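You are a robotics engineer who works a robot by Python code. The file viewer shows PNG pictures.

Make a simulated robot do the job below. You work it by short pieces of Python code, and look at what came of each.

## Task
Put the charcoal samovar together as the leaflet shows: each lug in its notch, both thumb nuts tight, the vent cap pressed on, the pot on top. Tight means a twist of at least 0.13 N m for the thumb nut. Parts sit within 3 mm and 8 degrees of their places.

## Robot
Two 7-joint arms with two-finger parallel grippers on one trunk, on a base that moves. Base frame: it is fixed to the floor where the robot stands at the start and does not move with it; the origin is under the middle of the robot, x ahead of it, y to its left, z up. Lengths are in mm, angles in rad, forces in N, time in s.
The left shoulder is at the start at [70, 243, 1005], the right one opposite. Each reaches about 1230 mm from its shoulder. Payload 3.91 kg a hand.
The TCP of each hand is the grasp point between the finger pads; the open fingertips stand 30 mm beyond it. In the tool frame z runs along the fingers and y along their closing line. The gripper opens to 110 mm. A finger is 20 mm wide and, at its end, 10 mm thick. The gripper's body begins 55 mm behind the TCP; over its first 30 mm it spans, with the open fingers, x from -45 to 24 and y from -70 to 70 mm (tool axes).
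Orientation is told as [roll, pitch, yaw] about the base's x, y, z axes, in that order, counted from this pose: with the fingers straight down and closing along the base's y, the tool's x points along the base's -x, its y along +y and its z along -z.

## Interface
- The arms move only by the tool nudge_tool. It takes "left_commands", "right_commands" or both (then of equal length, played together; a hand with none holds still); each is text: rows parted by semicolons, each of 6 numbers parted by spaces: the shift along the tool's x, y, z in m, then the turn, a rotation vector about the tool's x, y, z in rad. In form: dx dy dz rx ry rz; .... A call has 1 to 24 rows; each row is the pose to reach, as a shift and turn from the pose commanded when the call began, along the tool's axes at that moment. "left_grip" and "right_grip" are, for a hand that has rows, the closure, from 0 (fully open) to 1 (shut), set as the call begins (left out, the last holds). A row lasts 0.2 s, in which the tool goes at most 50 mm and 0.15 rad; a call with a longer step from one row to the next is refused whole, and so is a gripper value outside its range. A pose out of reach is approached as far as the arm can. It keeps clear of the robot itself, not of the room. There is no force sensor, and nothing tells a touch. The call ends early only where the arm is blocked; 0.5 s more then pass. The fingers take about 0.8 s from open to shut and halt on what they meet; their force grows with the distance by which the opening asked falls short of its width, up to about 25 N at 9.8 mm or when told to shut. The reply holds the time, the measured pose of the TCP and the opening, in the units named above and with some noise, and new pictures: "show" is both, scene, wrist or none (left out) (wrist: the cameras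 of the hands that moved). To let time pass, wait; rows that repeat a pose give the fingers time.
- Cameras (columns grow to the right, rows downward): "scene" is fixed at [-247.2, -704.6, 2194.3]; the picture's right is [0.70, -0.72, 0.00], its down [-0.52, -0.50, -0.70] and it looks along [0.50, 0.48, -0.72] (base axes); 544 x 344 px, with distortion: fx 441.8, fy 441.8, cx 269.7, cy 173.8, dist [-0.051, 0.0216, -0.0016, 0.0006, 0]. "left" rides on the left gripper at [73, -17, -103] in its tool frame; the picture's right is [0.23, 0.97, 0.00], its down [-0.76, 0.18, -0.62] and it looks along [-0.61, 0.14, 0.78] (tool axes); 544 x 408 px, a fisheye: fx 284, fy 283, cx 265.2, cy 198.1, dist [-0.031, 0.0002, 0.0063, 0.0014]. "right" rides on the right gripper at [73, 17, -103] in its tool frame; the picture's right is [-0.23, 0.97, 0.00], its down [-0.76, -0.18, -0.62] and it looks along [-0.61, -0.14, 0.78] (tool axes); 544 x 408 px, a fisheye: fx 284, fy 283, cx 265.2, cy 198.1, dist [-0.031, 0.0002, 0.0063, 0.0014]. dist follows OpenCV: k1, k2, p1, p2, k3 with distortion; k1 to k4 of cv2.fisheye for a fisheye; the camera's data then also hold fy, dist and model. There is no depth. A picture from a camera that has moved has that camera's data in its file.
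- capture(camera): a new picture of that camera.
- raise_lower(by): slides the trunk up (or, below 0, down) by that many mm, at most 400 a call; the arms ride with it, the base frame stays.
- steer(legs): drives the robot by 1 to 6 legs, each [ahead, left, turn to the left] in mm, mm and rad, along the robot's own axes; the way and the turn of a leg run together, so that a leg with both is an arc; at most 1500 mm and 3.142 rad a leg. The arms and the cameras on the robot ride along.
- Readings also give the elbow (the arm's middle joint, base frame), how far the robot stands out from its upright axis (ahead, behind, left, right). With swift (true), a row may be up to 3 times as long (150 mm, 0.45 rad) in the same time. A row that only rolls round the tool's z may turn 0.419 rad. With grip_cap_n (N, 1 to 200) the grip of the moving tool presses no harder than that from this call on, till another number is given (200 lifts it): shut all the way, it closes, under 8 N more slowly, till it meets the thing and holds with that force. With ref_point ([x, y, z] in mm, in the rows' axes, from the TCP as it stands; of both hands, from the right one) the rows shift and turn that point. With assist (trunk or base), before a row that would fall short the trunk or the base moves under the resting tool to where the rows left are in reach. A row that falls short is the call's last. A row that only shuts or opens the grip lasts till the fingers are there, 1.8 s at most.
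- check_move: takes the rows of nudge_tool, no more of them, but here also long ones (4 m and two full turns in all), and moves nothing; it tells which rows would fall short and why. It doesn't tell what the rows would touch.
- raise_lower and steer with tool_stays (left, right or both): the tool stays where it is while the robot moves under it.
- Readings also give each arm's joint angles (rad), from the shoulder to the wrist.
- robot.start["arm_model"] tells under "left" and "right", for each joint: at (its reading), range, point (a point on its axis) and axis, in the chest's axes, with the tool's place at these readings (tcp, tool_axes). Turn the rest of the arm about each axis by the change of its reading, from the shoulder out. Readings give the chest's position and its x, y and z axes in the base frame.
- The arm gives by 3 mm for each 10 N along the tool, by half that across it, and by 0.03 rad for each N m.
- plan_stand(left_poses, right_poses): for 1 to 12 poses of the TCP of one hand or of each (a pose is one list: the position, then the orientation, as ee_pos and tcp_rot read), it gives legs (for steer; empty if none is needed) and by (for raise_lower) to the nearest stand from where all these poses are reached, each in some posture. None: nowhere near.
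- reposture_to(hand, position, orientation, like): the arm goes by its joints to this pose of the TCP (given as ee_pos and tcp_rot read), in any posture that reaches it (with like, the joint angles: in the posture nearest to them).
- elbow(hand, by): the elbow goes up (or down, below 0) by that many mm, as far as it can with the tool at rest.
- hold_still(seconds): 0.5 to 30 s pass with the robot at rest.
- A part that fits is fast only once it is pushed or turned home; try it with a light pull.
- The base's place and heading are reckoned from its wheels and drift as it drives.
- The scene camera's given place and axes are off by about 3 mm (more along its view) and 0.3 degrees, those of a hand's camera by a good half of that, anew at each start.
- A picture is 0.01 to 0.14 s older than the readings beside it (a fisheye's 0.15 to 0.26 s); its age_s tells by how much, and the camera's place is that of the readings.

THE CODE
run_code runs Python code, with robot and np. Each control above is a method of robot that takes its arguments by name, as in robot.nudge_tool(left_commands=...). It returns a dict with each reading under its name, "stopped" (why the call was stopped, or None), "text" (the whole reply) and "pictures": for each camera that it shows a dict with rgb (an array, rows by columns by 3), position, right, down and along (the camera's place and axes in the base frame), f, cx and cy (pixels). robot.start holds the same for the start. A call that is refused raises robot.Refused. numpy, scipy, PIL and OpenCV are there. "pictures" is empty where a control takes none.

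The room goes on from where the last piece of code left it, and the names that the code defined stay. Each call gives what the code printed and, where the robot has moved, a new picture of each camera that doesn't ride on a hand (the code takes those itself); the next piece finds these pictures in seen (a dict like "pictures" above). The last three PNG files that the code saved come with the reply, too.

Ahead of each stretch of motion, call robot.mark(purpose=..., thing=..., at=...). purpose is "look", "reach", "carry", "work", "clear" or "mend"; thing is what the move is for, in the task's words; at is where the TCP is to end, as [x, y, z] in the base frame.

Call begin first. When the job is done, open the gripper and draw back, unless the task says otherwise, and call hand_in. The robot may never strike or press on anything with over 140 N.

Request:
begin()

```text
The code runs in /workdir/runs/start0.
clock: 0.0
left_ee_pos: [780.4, 488.9, 1012.7]
left_tcp_rot: [0.0, 0.001, 0.0]
left_gripper_width: 109.8
left_joint angles: [1.477, 1.047, -1.042, 1.627, 1.539, -2.014, 0.559]
left_elbow: [369.7, 695.2, 997.0]
right_ee_pos: [771.3, -208.4, 1025.8]
right_tcp_rot: [-0.002, 0.002, -0.001]
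right_gripper_width: 110.0
right_joint angles: [1.531, 0.724, -1.094, 1.749, -1.527, 2.014, -2.117]
right_elbow: [496.7, -576.1, 1002.8]
trunk travel left (down, up): [-450.0, 490.0]
robot x, y, heading: [0.1, 1.1, -0.003]
stands out: [848.0, 270.0, 789.0, 671.0]
chest position: [9.6, 0.6, 1003.3]
chest axes: [[1.0, 0.0, -0.0098], [0.0, 1.0, -0.0015], [0.0098, 0.0015, 1.0]]
at 0 s; pictures: scene
```

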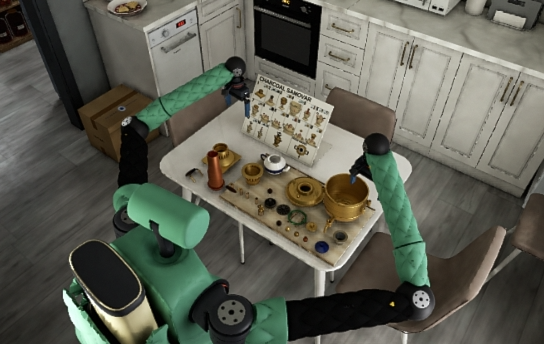

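```python
from PIL import Image
import json, cv2
print(robot.start.keys())
print(robot.start['arm_model'])
pics={}
for c in ['scene','left','right']:
    r=robot.capture(camera=c)
    p=r['pictures'][c]
    pics[c]=p
    print(c,{k:v for k,v in p.items() if k!='rgb'})
    im=Image.fromarray(p['rgb'])
    if c=='scene':
        im=im.crop((150,60,420,280)).resize((1350,1100),Image.LANCZOS)
    else: im=im.resize((1360,1020),Image.LANCZOS)
    im.save(c+'.png')
print(r['text'])
```

```text
dict_keys(['stopped', 'text', 'clock', 'left_ee_pos', 'left_tcp_rot', 'left_gripper_width', 'left_joint angles', 'left_elbow', 'right_ee_pos', 'right_tcp_rot', 'right_gripper_width', 'right_joint angles', 'right_elbow', 'trunk travel left (down, up)', 'robot x, y, heading', 'stands out', 'chest position', 'chest axes', 'pictures', 'arm_model'])
{'left': {'at': [1.47637, 1.04737, -1.04109, 1.62612, 1.53938, -2.01341, 0.55833], 'range': [[-1.15192, 2.96706], [-0.40143, 2.56563], [-2.56563, 2.56563], [0.03491, 2.51327], [-2.86234, 2.86234], [-2.00713, 2.00713], [-3.00197, 3.00197]], 'point': [[60.1, 154.3, 1.6], [60.1, 241.0, 1.7], [140.9, 381.5, -4.9], [358.7, 693.4, -4.1], [499.9, 648.0, 65.8], [757.5, 485.3, 215.5], [758.5, 485.4, 160.6]], 'axis': [[0.0, -1.0, -0.0015], [0.0845, -0.0015, 0.9964], [-0.498, -0.8662, 0.0409], [0.3631, -0.2512, -0.8973], [-0.7587, 0.4793, -0.4412], [-0.5292, -0.8484, -0.0118], [-0.0184, -0.0024, 0.9998]], 'slides': [False, False, False, False, False, False, False], 'tcp': [761.0, 485.8, 25.6], 'tool_axes': [[-0.9998, -0.0006, -0.0184], [-0.0006, 1.0, 0.0024], [0.0184, 0.0024, -0.9998]]}, 'right': {'at': [1.53083, 0.72466, -1.09519, 1.74882, -1.52646, 2.01324, -2.11639], 'range': [[-1.15192, 2.96706], [-0.40143, 2.56563], [-2.56563, 2.56563], [0.03491, 2.51327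], [-2.86234, 2.86234], [-2.00713, 2.00713], [-3.00197, 3.00197]], 'point': [[60.1, -157.4, 1.1], [60.1, -244.0, 1.0], [181.5, -351.6, -2.8], [487.2, -577.8, 4.6], [592.1, -474.4, 76.6], [748.5, -212.4, 225.4], [749.5, -212.3, 170.4]], 'axis': [[0.0, -1.0, -0.0015], [-0.0301, 0.0015, -0.9995], [0.7483, -0.6629, -0.0236], [-0.2766, -0.3442, 0.8972], [0.4608, 0.7718, 0.4382], [-0.8547, 0.5189, -0.0152], [0.0188, 0.0016, -0.9998]], 'slides': [False, False, False, False, False, False, False], 'tcp': [752.1, -212.1, 35.4], 'tool_axes': [[-0.9998, -0.0001, -0.0188], [-0.0001, 1.0, 0.0016], [0.0188, 0.0016, -0.9998]]}}
scene {'position': array([-247.2, -704.6, 2194.3]), 'right': array([ 0.6951, -0.7189,  0.    ]), 'down': array([-0.5162, -0.4991, -0.696 ]), 'along': array([ 0.5004,  0.4838, -0.718 ]), 'f': 441.8, 'cx': 269.7, 'cy': 173.8, 'fy': 441.8, 'dist': array([-0.051 ,  0.0216, -0.0016,  0.0006,  0.    ]), 'model': 'radial', 'age_s': 0.022}
left {'position': array([ 709.9,  470.8, 1116. ]), 'right': array([-0.2277,  0.9737, -0.0011]), 'down': array([0.7617, 0.1787, 0.6227]), 'along': array([ 0.6065,  0.141 , -0.7824]), 'f': 284.0, 'cx': 265.2, 'cy': 198.1, 'fy': 283.0, 'dist': array([-0.031 ,  0.0002,  0.0063,  0.0014]), 'model': 'fisheye', 'age_s': 0.181}
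right {'position': array([ 700.6, -191.7, 1126.9]), 'right': array([ 0.2271,  0.9739, -0.0018]), 'down': array([ 0.7622, -0.1766,  0.6229]), 'along': array([ 0.6062, -0.1428, -0.7823]), 'f': 284.0, 'cx': 265.2, 'cy': 198.1, 'fy': 283.0, 'dist': array([-0.031 ,  0.0002,  0.0063,  0.0014]), 'model': 'fisheye', 'age_s': 0.23}
taken
at 0 s; pictures: scene.png, left.png, right.png
```

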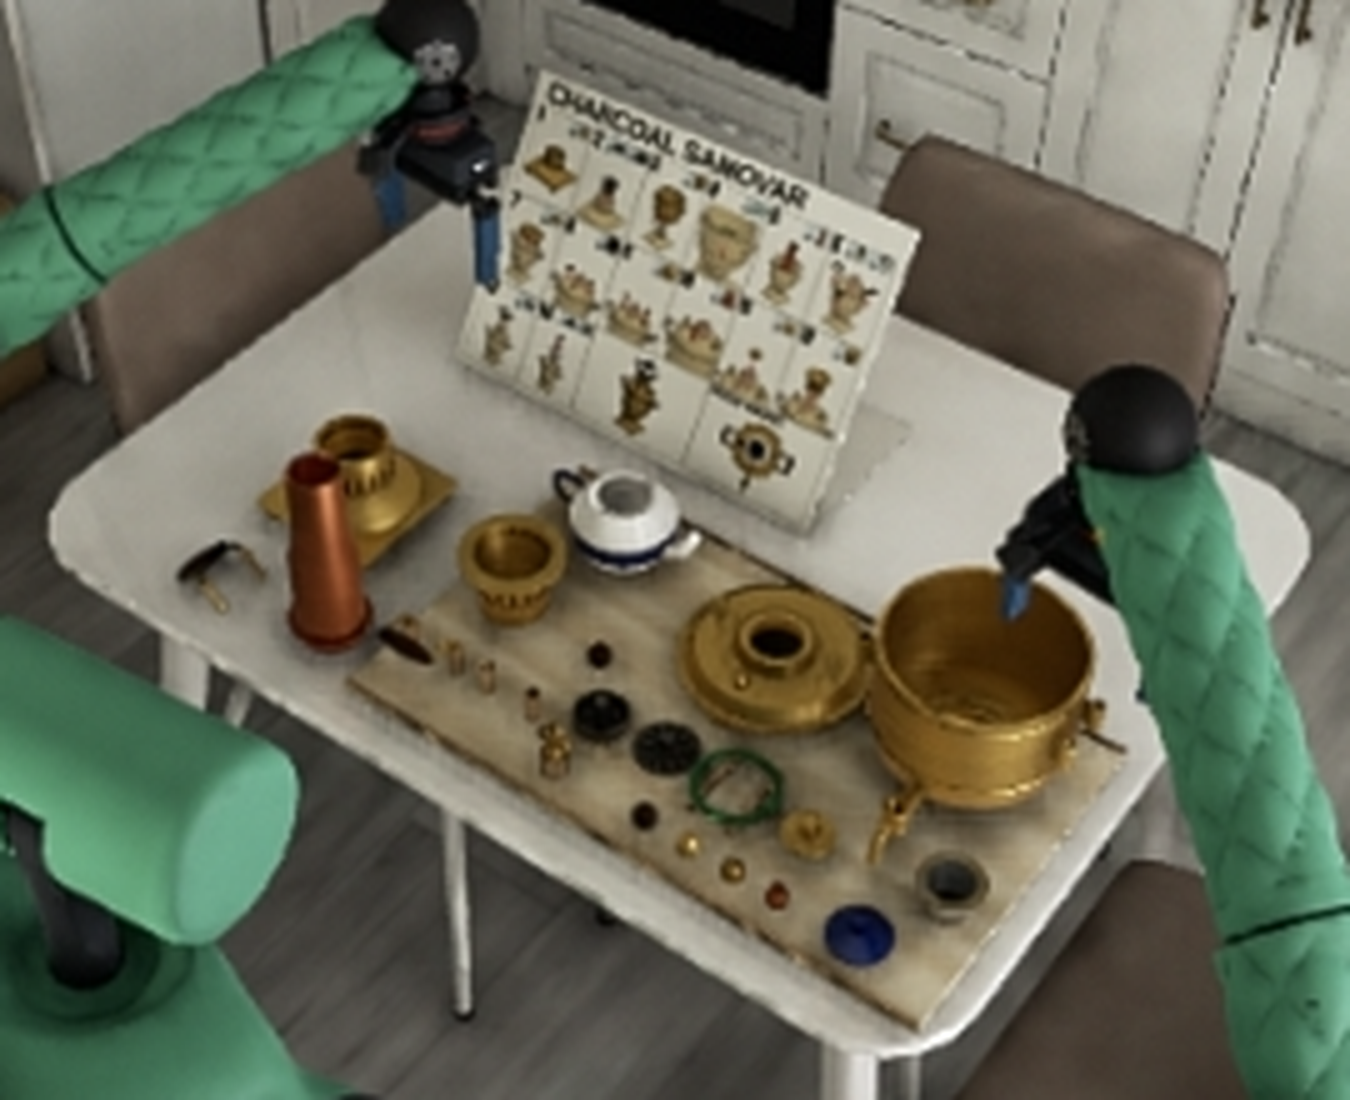

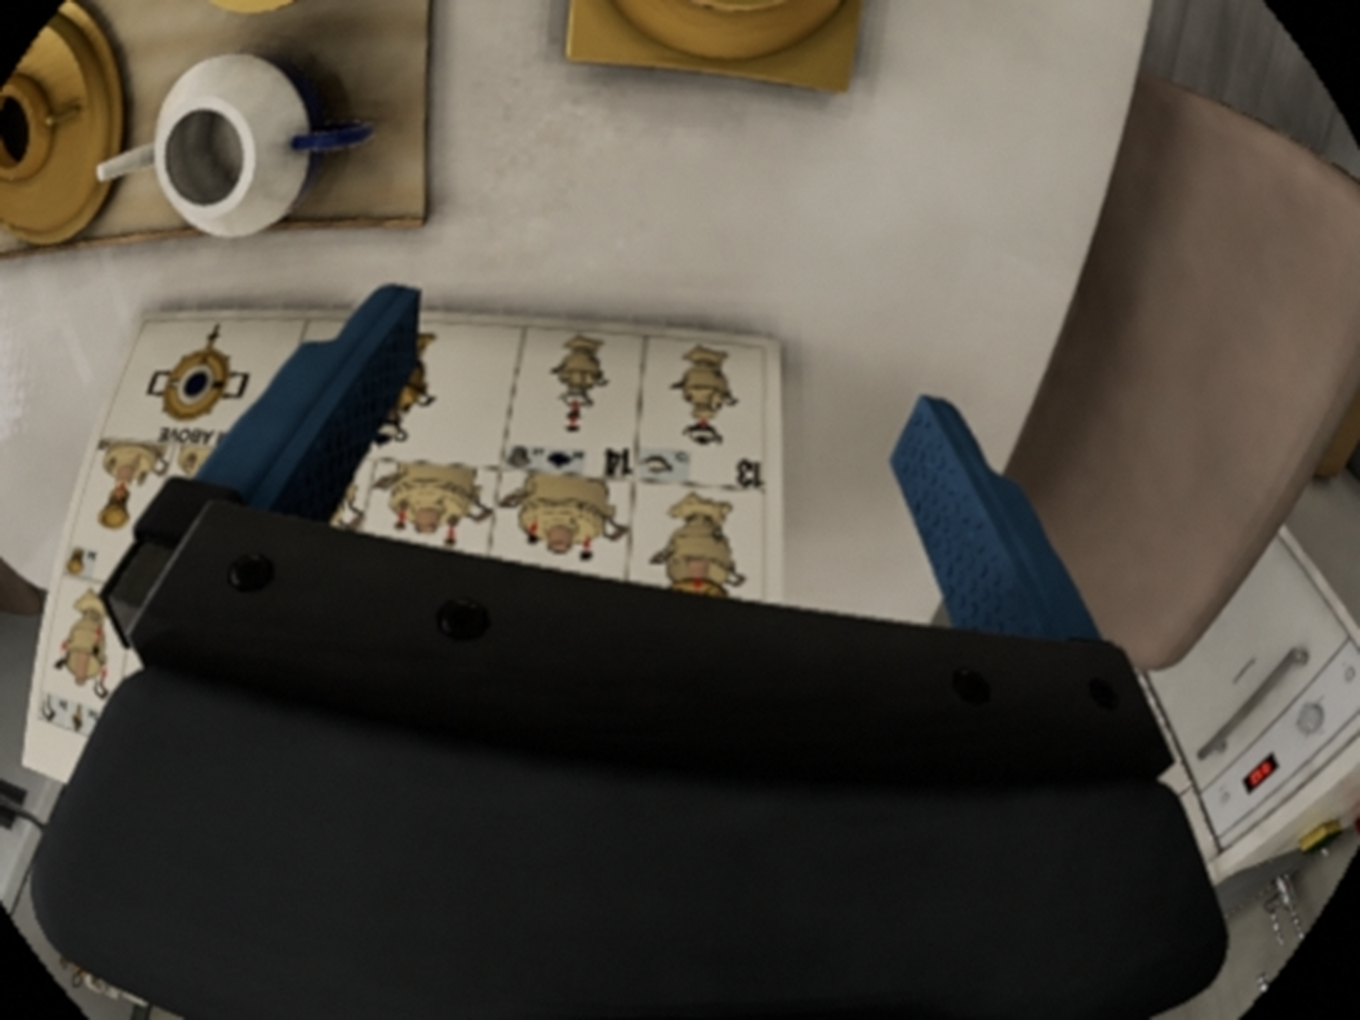

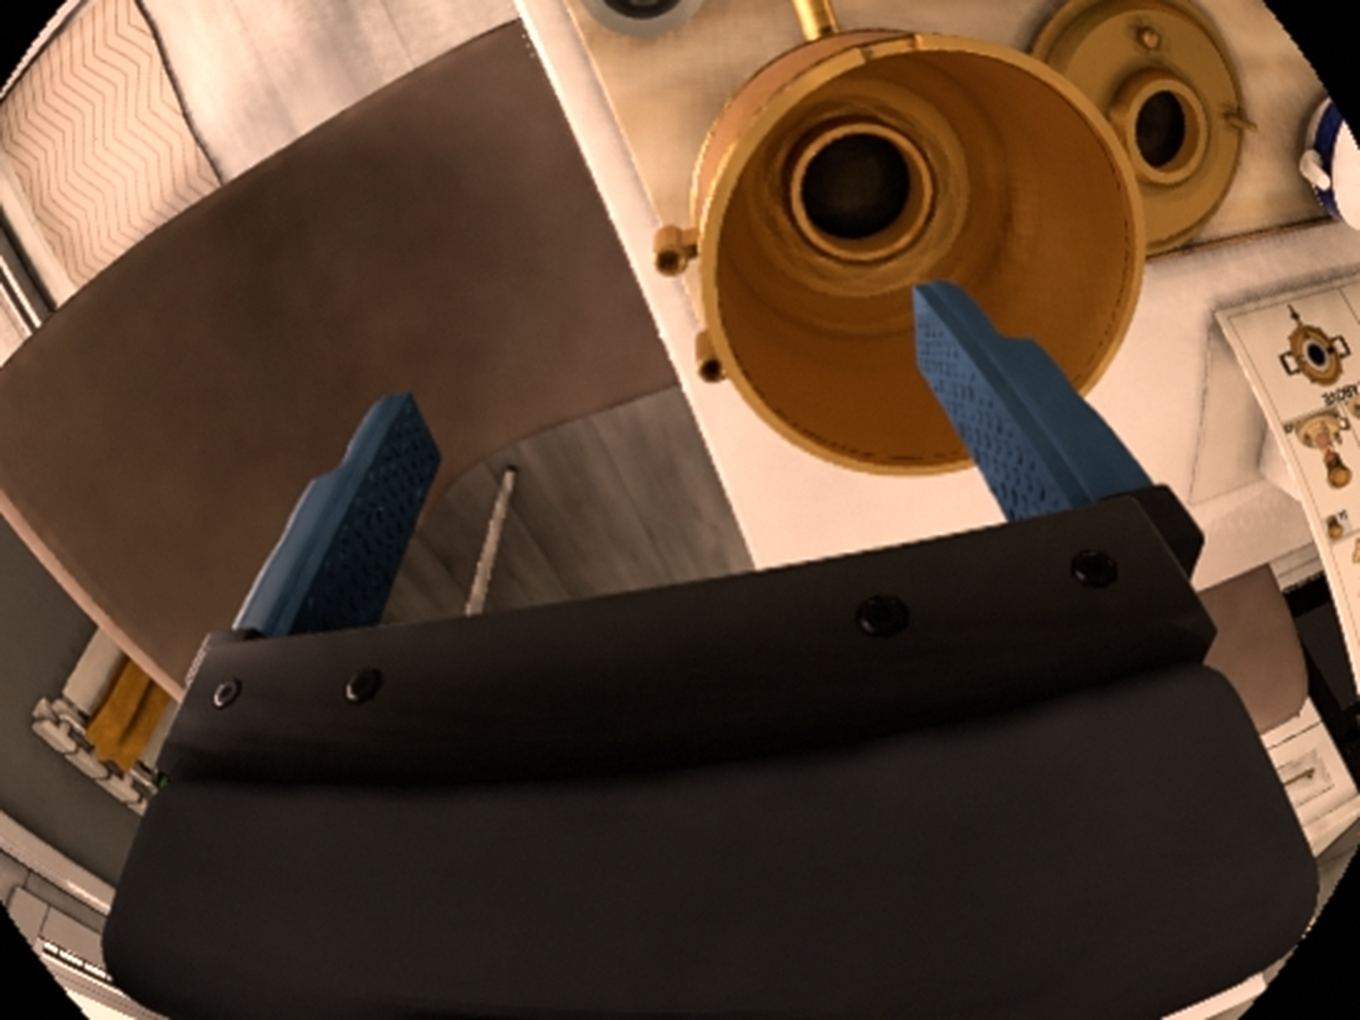

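```python
helpers = r'''
import numpy as np, cv2
from PIL import Image, ImageDraw
from scipy.spatial.transform import Rotation as Rot, Slerp
R0=np.diag([-1.,1,-1])
def rpy2R(r): return Rot.from_euler('xyz',r).as_matrix()@R0
def R2rpy(R): return Rot.from_matrix(R@R0.T).as_euler('xyz')
def camR(p):
    M=np.stack([p['right'],p['down'],p['along']],1).astype(float)
    U,_,Vt=np.linalg.svd(M); return U@Vt
def proj(p,X):
    X=np.asarray(X,float); sh=X.shape[:-1]; X=X.reshape(-1,3)
    Y=(X-p['position'])@camR(p); d=p['dist']
    if p['model']=='fisheye':
        r=np.hypot(Y[:,0],Y[:,1]); th=np.arctan2(r,Y[:,2])
        td=th*(1+d[0]*th**2+d[1]*th**4+d[2]*th**6+d[3]*th**8)
        s=td/np.maximum(r,1e-9); x=Y[:,0]*s; y=Y[:,1]*s
    else:
        a=Y[:,0]/Y[:,2]; b=Y[:,1]/Y[:,2]; r2=a*a+b*b
        k=1+d[0]*r2+d[1]*r2**2+d[4]*r2**3
        x=a*k+2*d[2]*a*b+d[3]*(r2+2*a*a); y=b*k+d[2]*(r2+2*b*b)+2*d[3]*a*b
    return np.stack([p['f']*x+p['cx'],p['fy']*y+p['cy']],-1).reshape(sh+(2,))
def ray(p,uv):
    uv=np.asarray(uv,float); sh=uv.shape[:-1]; uv=uv.reshape(-1,2); d=p['dist']
    x=(uv[:,0]-p['cx'])/p['f']; y=(uv[:,1]-p['cy'])/p['fy']
    if p['model']=='fisheye':
        td=np.hypot(x,y); th=td.copy()
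        for i in range(12):
            f=th*(1+d[0]*th**2+d[1]*th**4+d[2]*th**6+d[3]*th**8)-td
            th-=f/(1+3*d[0]*th**2+5*d[1]*th**4+7*d[2]*th**6+9*d[3]*th**8)
        s=np.sin(th)/np.maximum(td,1e-9); v=np.stack([x*s,y*s,np.cos(th)],-1)
    else:
        a=x.copy(); b=y.copy()
        for i in range(15):
            r2=a*a+b*b; k=1+d[0]*r2+d[1]*r2**2+d[4]*r2**3
            a,b=(x-2*d[2]*a*b-d[3]*(r2+2*a*a))/k,(y-d[2]*(r2+2*b*b)-2*d[3]*a*b)/k
        v=np.stack([a,b,np.ones_like(a)],-1); v/=np.linalg.norm(v,axis=1,keepdims=True)
    return (v@camR(p).T).reshape(sh+(3,))
def onz(p,uv,z):
    v=ray(p,uv); t=(z-p['position'][2])/v[...,2]
    return p['position']+v*t[...,None]
def tri(obs):
    A=np.zeros((3,3)); b=np.zeros(3)
    for p,uv in obs:
        v=ray(p,uv); M=np.eye(3)-np.outer(v,v); w=1.0
        A+=M*w; b+=M@p['position']*w
    X=np.linalg.solve(A,b)
    return X,[np.round(proj(p,X)-uv,1) for p,uv in obs]
def warp(p,P):
    uv=proj(p,P).astype(np.float32)
    return cv2.remap(p['rgb'],uv[...,0],uv[...,1],cv2.INTER_CUBIC)
def plane(p,o,u,v,W,H,s):
    # o centre, u right, v down, W,H mm, s px per mm
    a=(np.arange(int(W*s))+.5)/s-W/2; b=(np.arange(int(H*s))+.5)/s-H/2
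    P=np.asarray(o,float)+a[None,:,None]*np.asarray(u,float)+b[:,None,None]*np.asarray(v,float)
    return warp(p,P)
def gam(im,g): 
    return (255*(np.clip(im,0,255)/255.)**g).astype(np.uint8)
def top(p,cx,cy,z,W,H,s,grid=50,g=1.0):
    # picture up = +x, left = +y
    im=Image.fromarray(gam(plane(p,[cx,cy,z],[0,-1,0],[-1,0,0],W,H,s),g)); d=ImageDraw.Draw(im)
    if grid:
        for x in np.arange(np.ceil((cx-H/2)/grid)*grid,cx+H/2,grid):
            r=(cx+H/2-x)*s; d.text((2,r-5),'%d'%x,fill=(0,255,255))
            for y in np.arange(np.ceil((cy-W/2)/grid)*grid,cy+W/2,grid):
                c=(cy+W/2-y)*s; d.line([c-3,r,c+3,r],fill=(0,255,255)); d.line([c,r-3,c,r+3],fill=(0,255,255))
        for y in np.arange(np.ceil((cy-W/2)/grid)*grid,cy+W/2,grid):
            d.text(((cy+W/2-y)*s-8,2),'%d'%y,fill=(0,255,255))
    return im
def snap(c,n=4):
    ps=[robot.capture(camera=c)['pictures'][c] for i in range(n)]
    p=dict(ps[-1]); p['rgb']=np.mean([q['rgb'].astype(float) for q in ps],0).round().astype(np.uint8)
    for k in ['position','right','down','along']: p[k]=np.mean([q[k] for q in ps],0)
    return p
def crop(p,box,s,g=1.0,curves=(),grid=0,flip=False):
    x0,y0,x1,y1=box
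    xs=x0+(np.arange(int((x1-x0)*s))+.5)/s; ys=y0+(np.arange(int((y1-y0)*s))+.5)/s
    X,Y=np.meshgrid(xs.astype(np.float32),ys.astype(np.float32))
    a=gam(cv2.remap(p['rgb'],X,Y,cv2.INTER_CUBIC),g)
    im=Image.fromarray(a); d=ImageDraw.Draw(im)
    for c in curves:
        uv=(proj(p,np.atleast_2d(c))-[x0,y0])*s
        for q in uv: d.ellipse([q[0]-1,q[1]-1,q[0]+1,q[1]+1],fill=(0,255,255))
    if grid:
        for x in range(int(np.ceil(x0/grid)*grid),int(x1),grid):
            d.text(((x-x0)*s-8,2),str(x),fill=(0,255,0))
            for y in range(int(np.ceil(y0/grid)*grid),int(y1),grid):
                c,r=(x-x0)*s,(y-y0)*s; d.line([c-2,r,c+2,r],fill=(0,255,0)); d.line([c,r-2,c,r+2],fill=(0,255,0))
        for y in range(int(np.ceil(y0/grid)*grid),int(y1),grid): d.text((2,(y-y0)*s-5),str(y),fill=(0,255,0))
    return im.rotate(180) if flip else im
def circ(c,r,n=48,R=np.eye(3)):
    a=np.linspace(0,2*np.pi,n,endpoint=False)
    return np.asarray(c,float)+np.stack([r*np.cos(a),r*np.sin(a),0*a],1)@R.T
def full(p,s=2.5,g=1.0,flip=True,**k):
    h,w=p['rgb'].shape[:2]; return crop(p,(0,0,w,h),s,g,flip=flip,**k)
def mosaic(ims,cols=None):
    cols=cols or len(ims); w=max(i.width for i in ims); h=max(i.height for i in ims); rows=-(-len(ims)//cols)
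    M=Image.new('RGB',(w*cols,h*rows))
    for k,i in enumerate(ims): M.paste(i,((k%cols)*w,(k//cols)*h))
    return M
'''
open('helpers.py','w').write(helpers); exec(helpers)
S0=snap('scene',8); L0=snap('left',6); R0p=snap('right',6)
def sc(x,y): return np.array([150+x/5-.5,60+y/5-.5])
def hc(x,y): return np.array([x/2.5-.5,y/2.5-.5])
print('leaf BL',tri([(S0,sc(457,355)),(L0,hc(781,340))]))
print('leaf BR',tri([(S0,sc(812,530)),(L0,hc(141,316)),(R0p,hc(1214,311))]))
print('leaf TR',tri([(S0,sc(921,232)),(L0,hc(22,765))]))
print('base corner',tri([(S0,sc(457,484)),(L0,hc(567,58))]))
print('pot rim',tri([(S0,sc(625,494)),(L0,hc(205,158))]))
print('body rim',tri([(S0,sc(985,648)),(R0p,hc(925,250))]))
print('lid top',tri([(S0,sc(776,637)),(R0p,hc(1165,132))]))
top(S0,750,200,750,1100,700,1.3).save('a.png')
```

```text
leaf BL (array([861.61817349, 570.0453544 , 766.16647144]), [array([-0.5,  0.2]), array([-1.2,  1.3])])
leaf BR (array([919.4908529 , 158.14591465, 756.06439119]), [array([-0.8,  1.4]), array([-0.6,  0.6]), array([1.2, 3.3])])
leaf TR (array([1066.07268704,  175.83518134, 1014.46132826]), [array([-0. ,  0.2]), array([0.1, 0.6])])
base corner (array([733.62177836, 430.06769569, 770.7611484 ]), [array([ 0.1, -0. ]), array([ 0.3, -0.3])])
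pot rim (array([789.61814793, 269.59755309, 825.0629323 ]), [array([-0.3,  0.2]), array([-0.5,  1.1])])
body rim (array([ 774.4522488 , -129.86961995,  938.43063306]), [array([0.7, 0.3]), array([ 3.4, -1.4])])
lid top (array([777.76102544,  75.340009  , 788.55101902]), [array([0.3, 0.9]), array([2.4, 1.2])])
at 0 s; pictures: a.png
```

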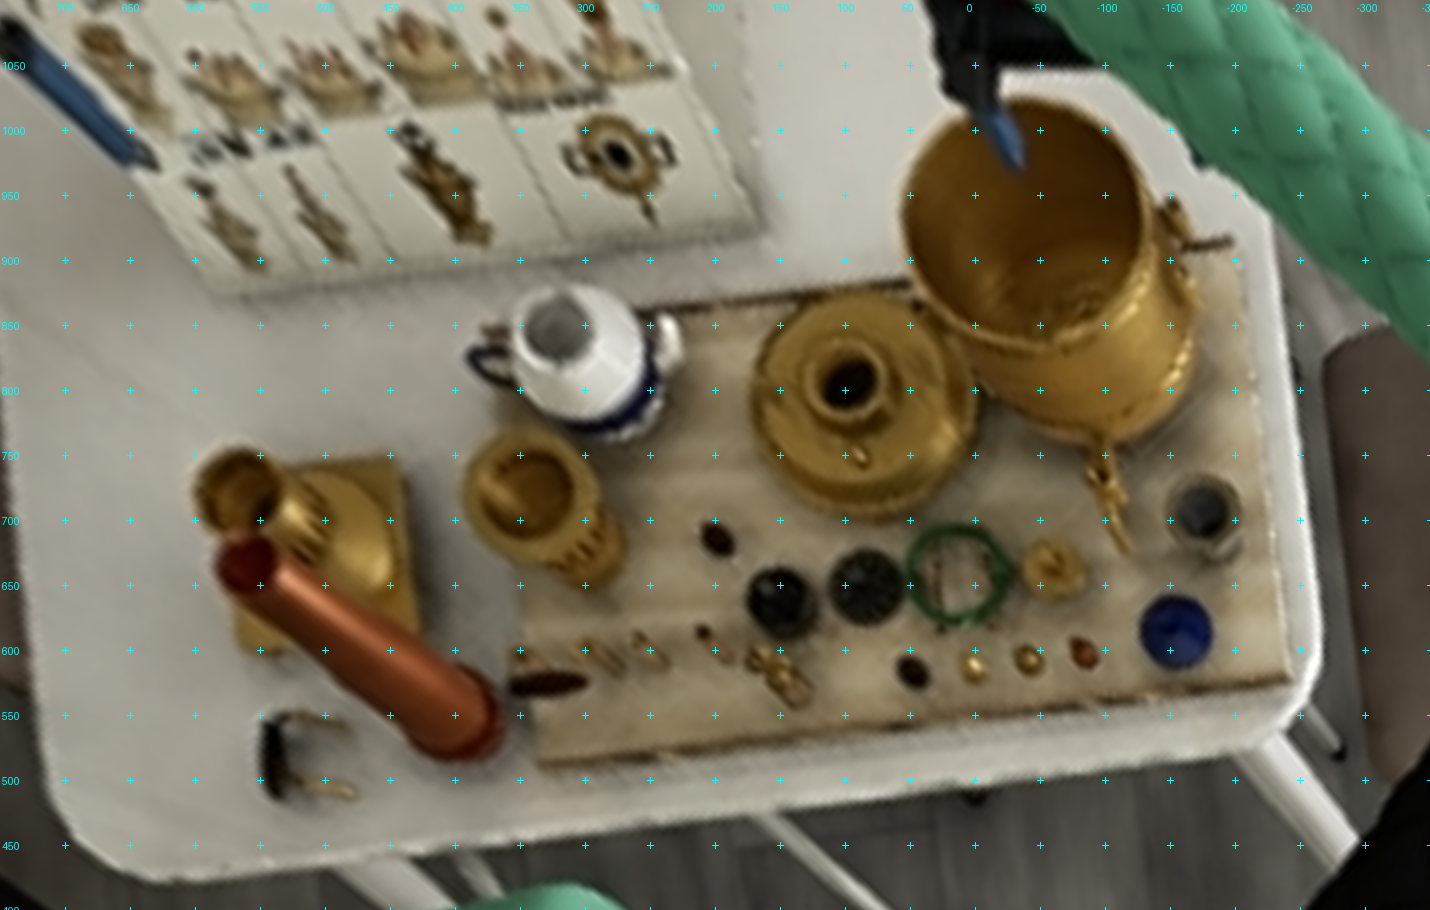

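```python
BL=np.array([861.6,570,757.]);BR=np.array([919.5,158,757.]);TR=np.array([1066,176,1014.])
lu=(BR-BL)/np.linalg.norm(BR-BL); lv=(BR-TR); lv-=lu*(lv@lu); Hh=np.linalg.norm(lv); lv/=Hh
lc=(BL+BR)/2-lv*Hh/2; ln=np.cross(lv,lu)
print(lc,lu,lv,ln,Hh)
Image.fromarray(plane(S0,lc,lu,lv,440,320,3)).save('a.png')
Image.fromarray(plane(L0,lc,lu,lv,440,320,3)).save('b.png')
```

```text
[963.62165527 374.26905058 885.5       ] [ 0.13916645 -0.990269    0.        ] [-0.49312925 -0.06930142 -0.86719136] [-0.85875273 -0.12068394  0.49797504] 296.35904038024864
at 0 s; pictures: a.png, b.png
```

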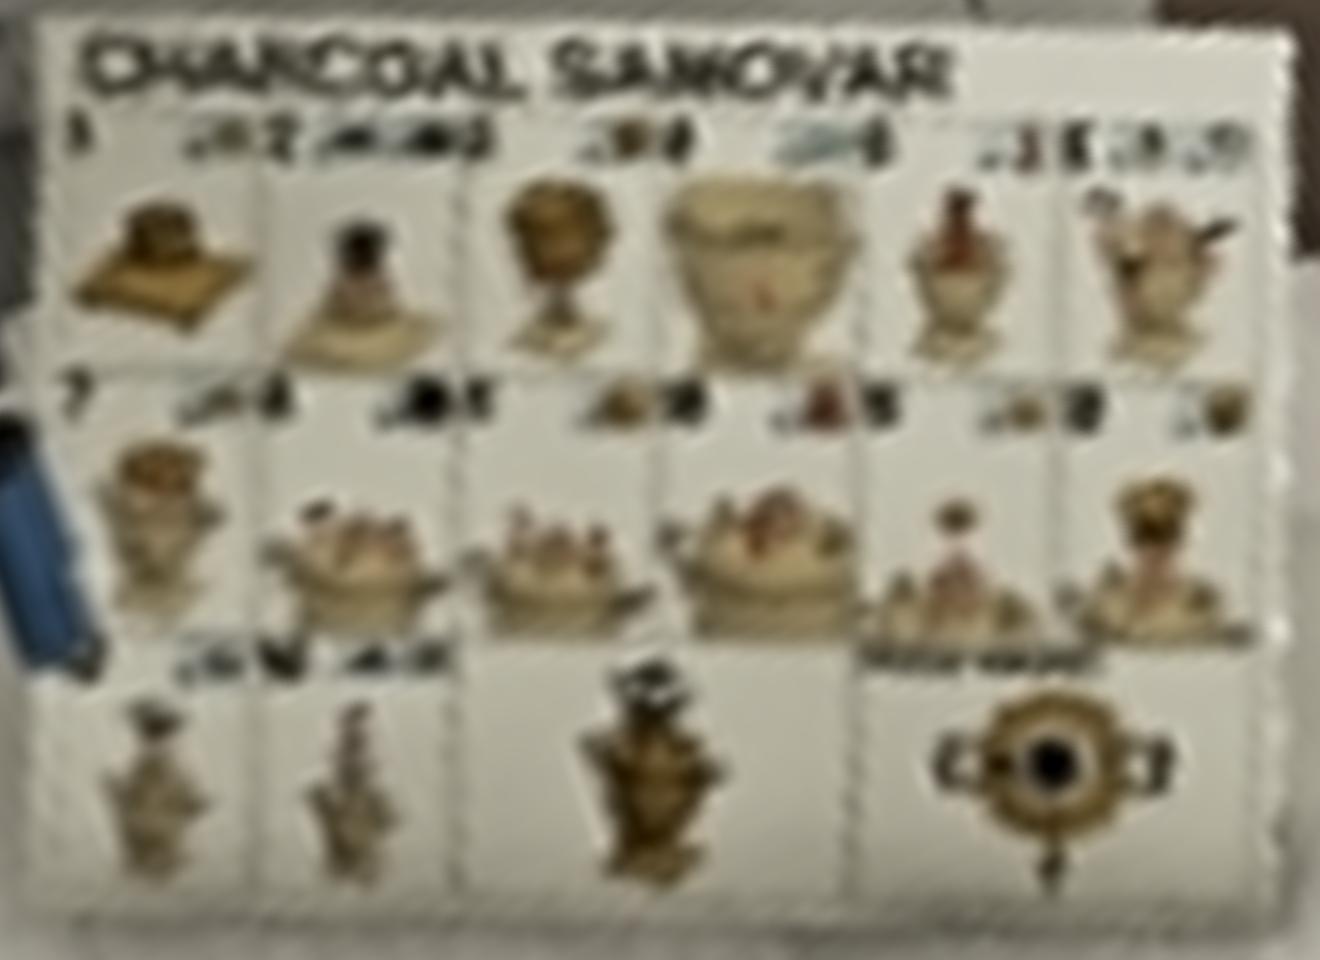

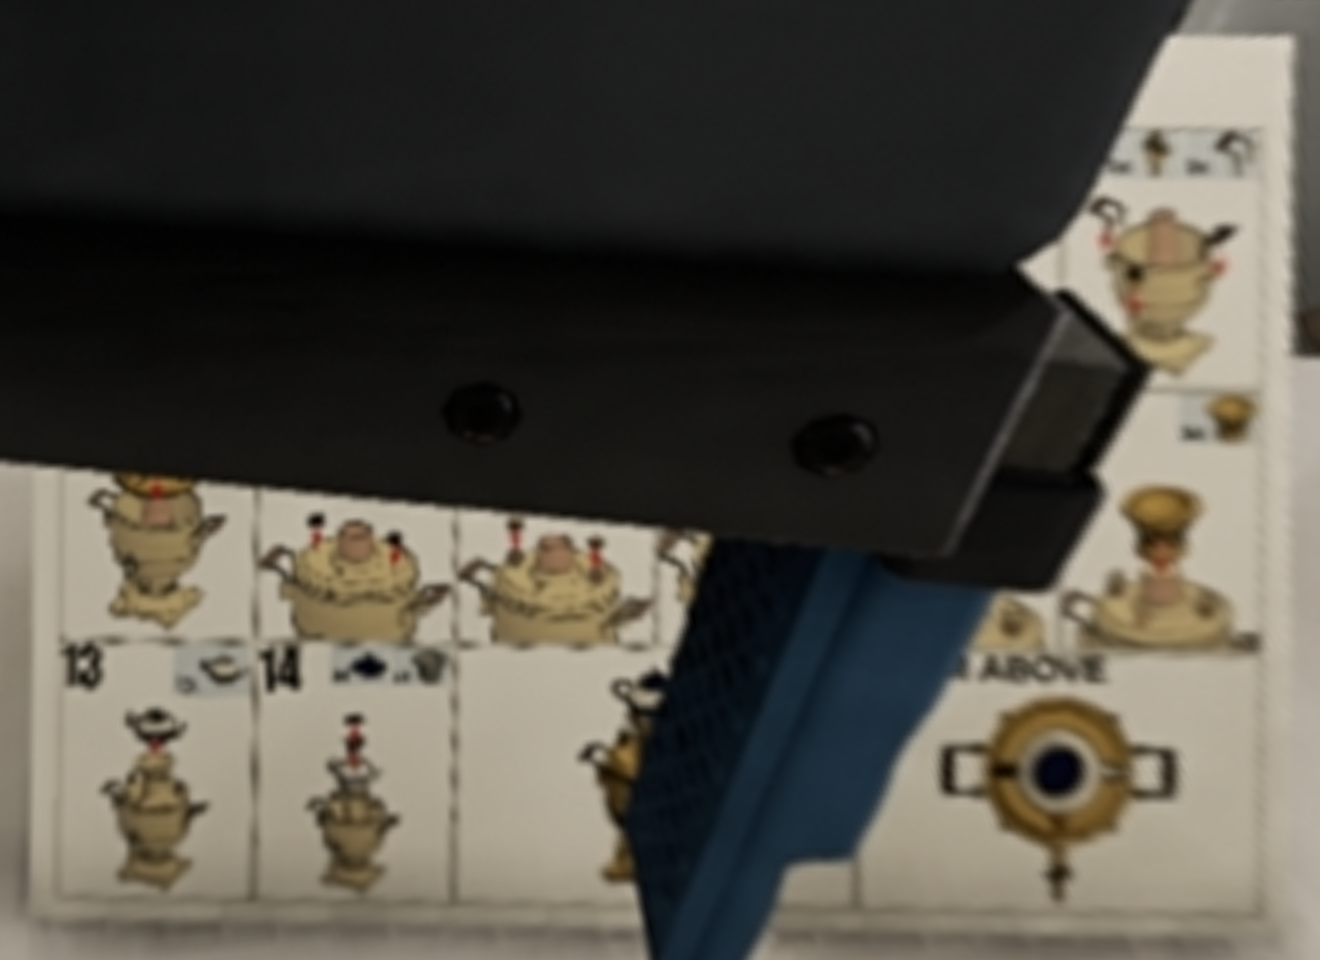

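```python
motion = r'''
cmd={}
last={}
def rd(r,h): return np.array(r[h+'_ee_pos'],float), rpy2R(r[h+'_tcp_rot'])
def mkrows(p0,Ra,poses):
    out=[]
    for p,R in poses:
        d=Ra.T@(p-p0)/1000; w=Rot.from_matrix(Ra.T@R).as_rotvec()
        out.append(' '.join('%.6f'%v for v in list(d)+list(w)))
    return '; '.join(out)
def interp(p0,Ra,wps,step=40,ang=0.13):
    out=[]
    for w in wps:
        p=np.array(w[0],float); R=Ra if w[1] is None else w[1]
        st=w[2] if len(w)>2 else step; an=w[3] if len(w)>3 else ang
        rv=Rot.from_matrix(Ra.T@R).as_rotvec()
        n=int(max(1,np.ceil(np.linalg.norm(p-p0)/st-1e-6),np.ceil(np.linalg.norm(rv)/an-1e-6)))
        for i in range(1,n+1):
            t=i/n; out.append((p0+(p-p0)*t,Ra@Rot.from_rotvec(rv*t).as_matrix()))
        p0,Ra=p,R
    return out
def state(r,hands=('left','right')):
    for h in hands:
        p,R=rd(r,h); dp=p-cmd[h][0]; dr=Rot.from_matrix(R@cmd[h][1].T).as_rotvec()
        print(h,'pos',np.round(p,1),'rpy',np.round(r[h+'_tcp_rot'],3),'w',r[h+'_gripper_width'],'| dev',np.round(dp,1),np.round(dr,3),'| q',np.round(r[h+'_joint angles'],2),'elb',np.round(r[h+'_elbow']))
    print('t',r['clock'],'chest',r['chest position'],'stopped',r['stopped'])
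def play(seq,grip=None,quiet=False,**kw):
    # seq: {hand: [poses]}
    global last
    n=max(len(v) for v in seq.values())
    seq={h:list(v)+[v[-1]]*(n-len(v)) for h,v in seq.items()}
    k=-(-n//24); sz=-(-n//k)
    for i in range(0,n,sz):
        a=dict(kw)
        for h,v in seq.items():
            a[h+'_commands']=mkrows(*cmd[h],v[i:i+sz])
            if grip and h in grip and i==0: a[h+'_grip']=float(grip[h])
        r=robot.nudge_tool(**a); last=r
        for h,v in seq.items(): cmd[h]=v[i:i+sz][-1]
        if r['stopped']:
            print('STOPPED',r['stopped']); print(r['text']); state(r,seq.keys())
            for h in seq: cmd[h]=rd(r,h)
            raise RuntimeError('stopped')
    if not quiet: state(r,seq.keys())
    return r
def go(h,wps,grip=None,step=40,ang=0.13,quiet=False,**kw):
    return play({h:interp(*cmd[h],wps,step,ang)},None if grip is None else {h:grip},quiet,**kw)
def chk(h,wps,start=None):
    ps=[(np.array(w[0],float),w[1]) for w in wps]; R=cmd[h][1]; q=[]
    for p,Rr in ps:
        R=R if Rr is None else Rr; q.append((p,R))
    r=robot.check_move(**{h+'_commands':mkrows(*cmd[h],q)}); print(r['text']); return r
def W2G(w): return float(np.clip(1-w/110.,0,1))
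def RR(yaw=0,pitch=0,roll=0): return rpy2R([roll,pitch,yaw])
CAMT={'left':np.array([73,-17,-103.]),'right':np.array([73,17,-103.])}
'''
open('motion.py','w').write(motion); exec(motion)
for h in ['left','right']: cmd[h]=rd(robot.start,h)
Rl=RR(yaw=0.05,pitch=-np.radians(43))
print(Rl[:,2])
tgt=lc-lv*28
cam=tgt+ln*205
tcp=cam-Rl@CAMT['left']
print(tcp,(tcp+Rl[:,2]*30-lc)@ln)
r=chk('left',[(tcp,Rl)])
print(r.keys())
```

```text
[ 0.68114604  0.03408571 -0.7313537 ]
[924.01545949 374.62719432 986.32269046] 55.578524606614316
every row is in reach
dict_keys(['stopped', 'text', 'every row is in reach', 'pictures'])
at 0 s; pictures: scene
```

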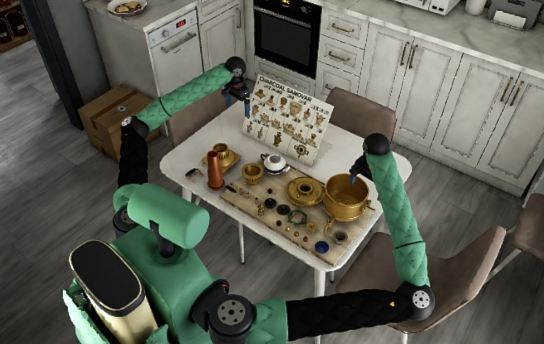

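```python
robot.mark(purpose='look',thing='leaflet',at=[float(v) for v in tcp])
r=go('left',[(tcp,Rl)],step=35)
L1=snap('left',8)
full(L1).save('a.png')
Image.fromarray(plane(L1,lc,lu,lv,440,320,3.4)).save('b.png')
```

```text
left pos [924.  373.1 986.2] rpy [ 0.006 -0.75   0.045] w 109.8 | dev [-0.  -1.5 -0.1] [ 0.004  0.001 -0.001] | q [ 1.39  0.93 -1.08  1.72  0.98 -1.38  0.75] elb [416. 656. 966.]
t 2.4 chest [10.0, -1.0, 1005.7] stopped None
at 2 s; pictures: scene, a.png, b.png
```

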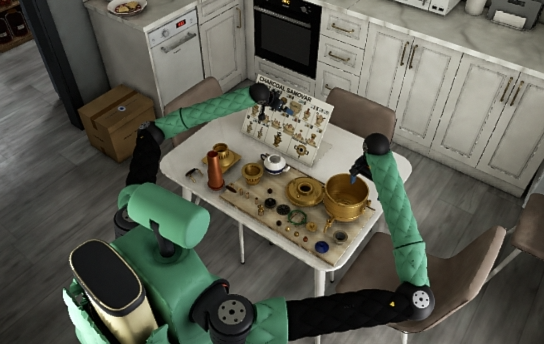

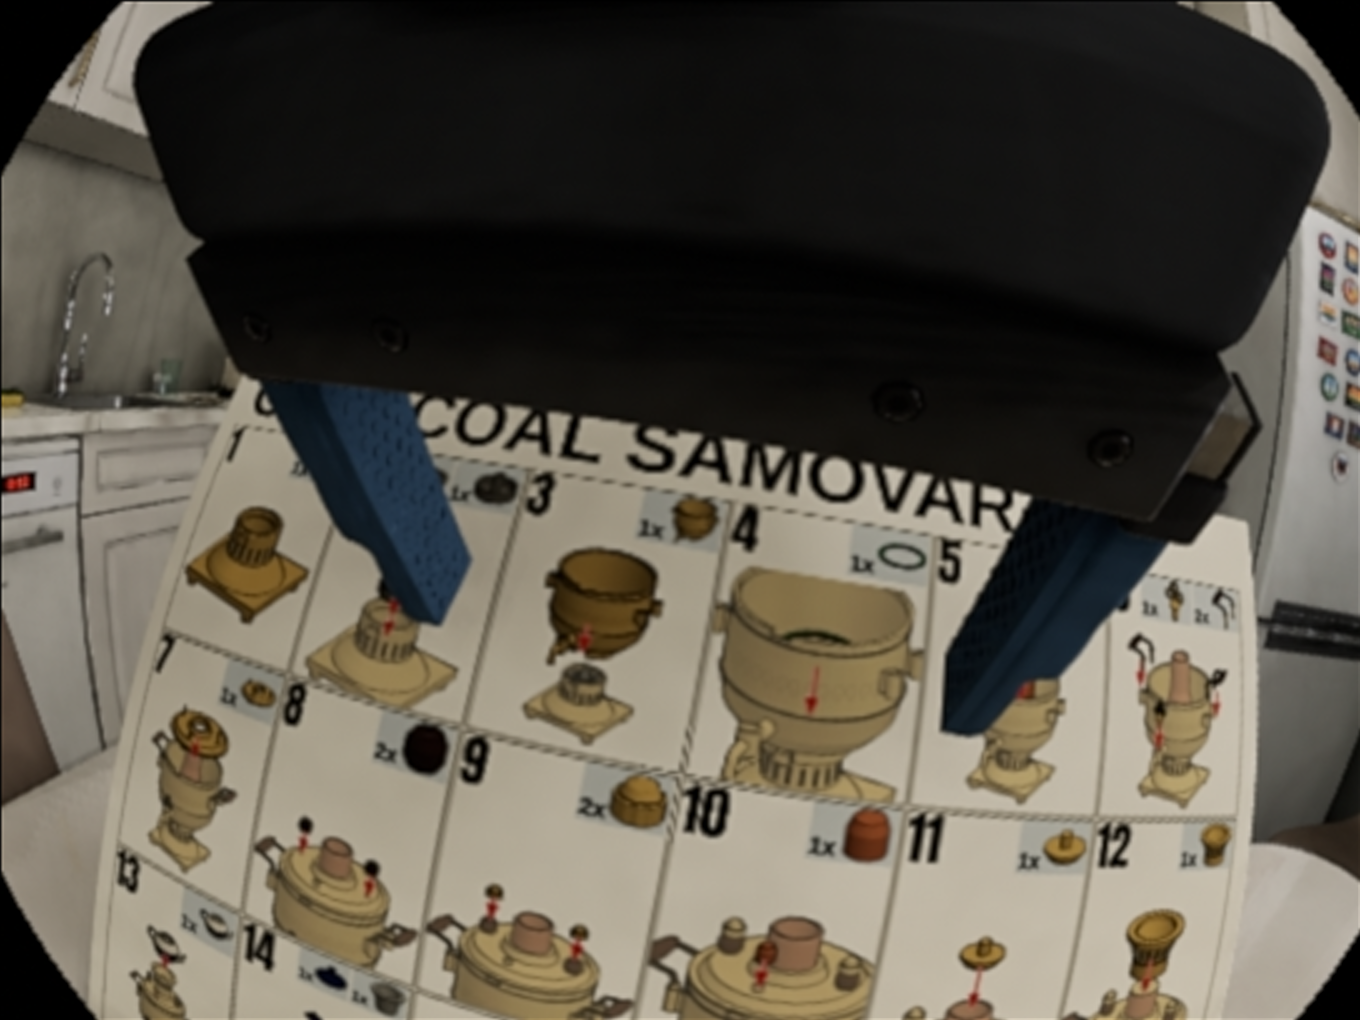

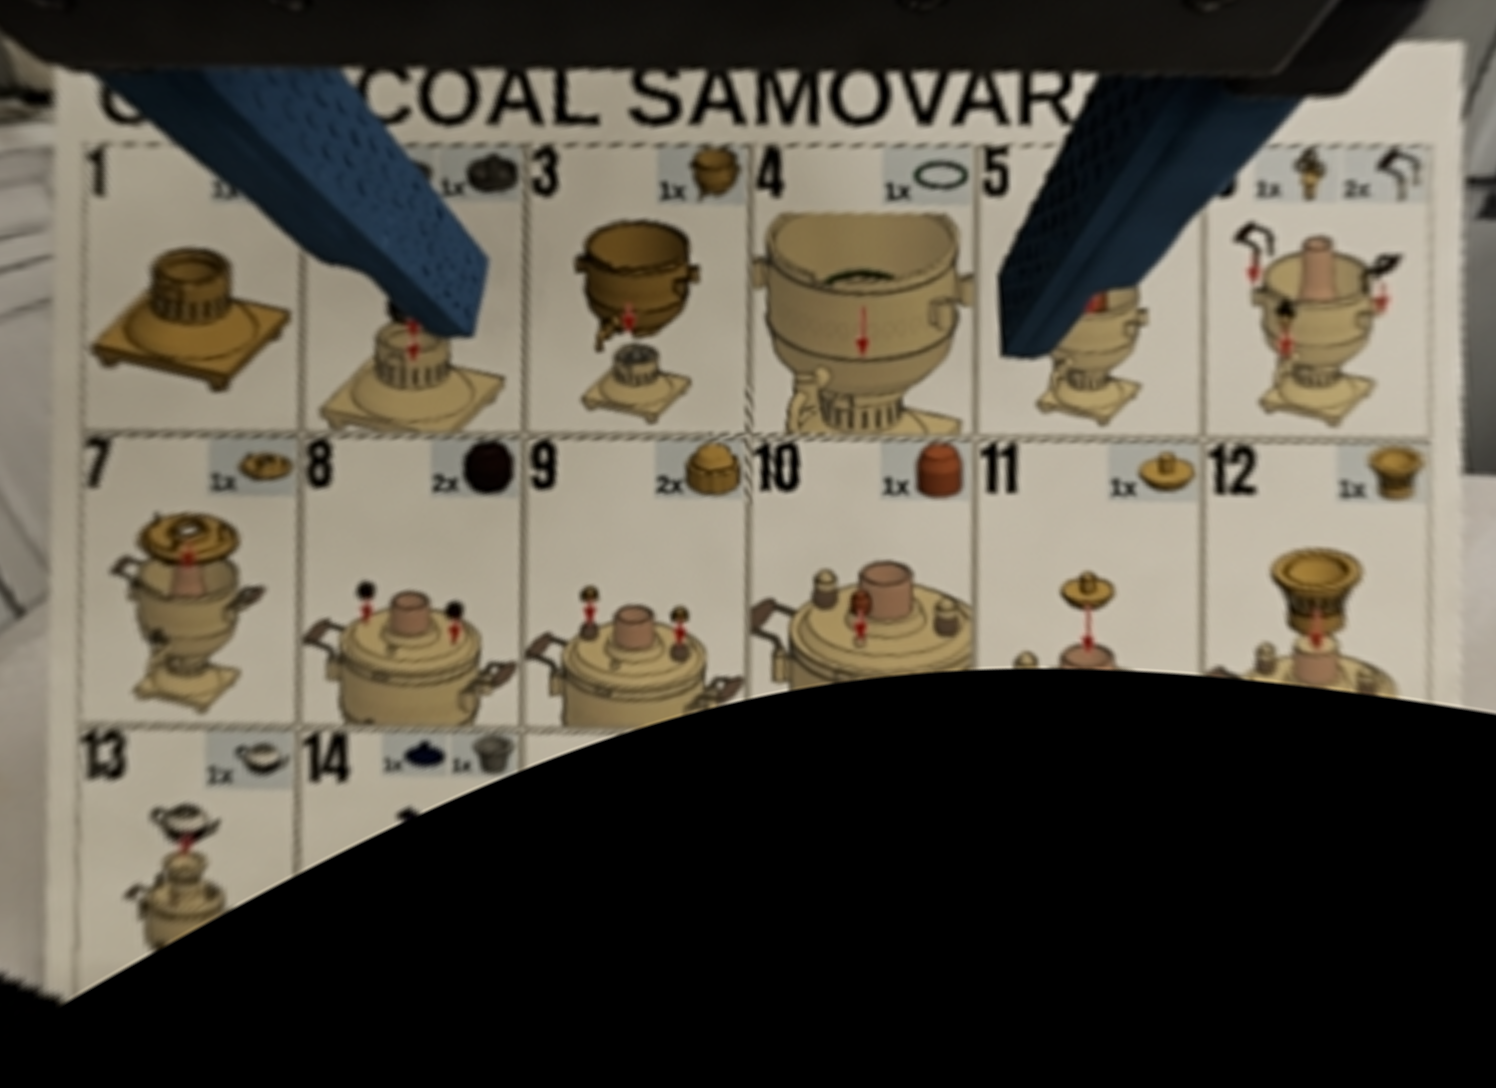

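```python
def leaf(p,u,v,W,H,s,g=0.8): return Image.fromarray(gam(plane(p,lc+lu*u+lv*v,lu,lv,W,H,s),g))
tgt=lc+lu*(-112)+lv*(-72)
cam=tgt+ln*178
tcp=cam-Rl@CAMT['left']
print(tcp,(tcp+Rl[:,2]*30-lc)@ln)
robot.mark(purpose='look',thing='leaflet',at=[float(v) for v in tcp])
r=go('left',[(tcp,Rl)],step=35)
L2=snap('left',8)
leaf(L2,-98,-72,205,100,7).save('a.png')
leaf(L1,0,-72,140,100,10).save('b.png')
leaf(L1,130,-30,150,190,6).save('c.png')
```

```text
[ 953.31282816  491.84505145 1011.03378431] 28.578524606614348
left pos [ 953.6  492.3 1011.9] rpy [ 0.005 -0.75   0.045] w 109.8 | dev [0.3 0.5 0.9] [ 0.004  0.001 -0.002] | q [ 1.42  1.   -1.05  1.55  1.08 -1.31  0.54] elb [388. 680. 974.]
t 3.6 chest [11.1, 2.7, 1002.3] stopped None
at 4 s; pictures: scene, a.png, b.png, c.png
```

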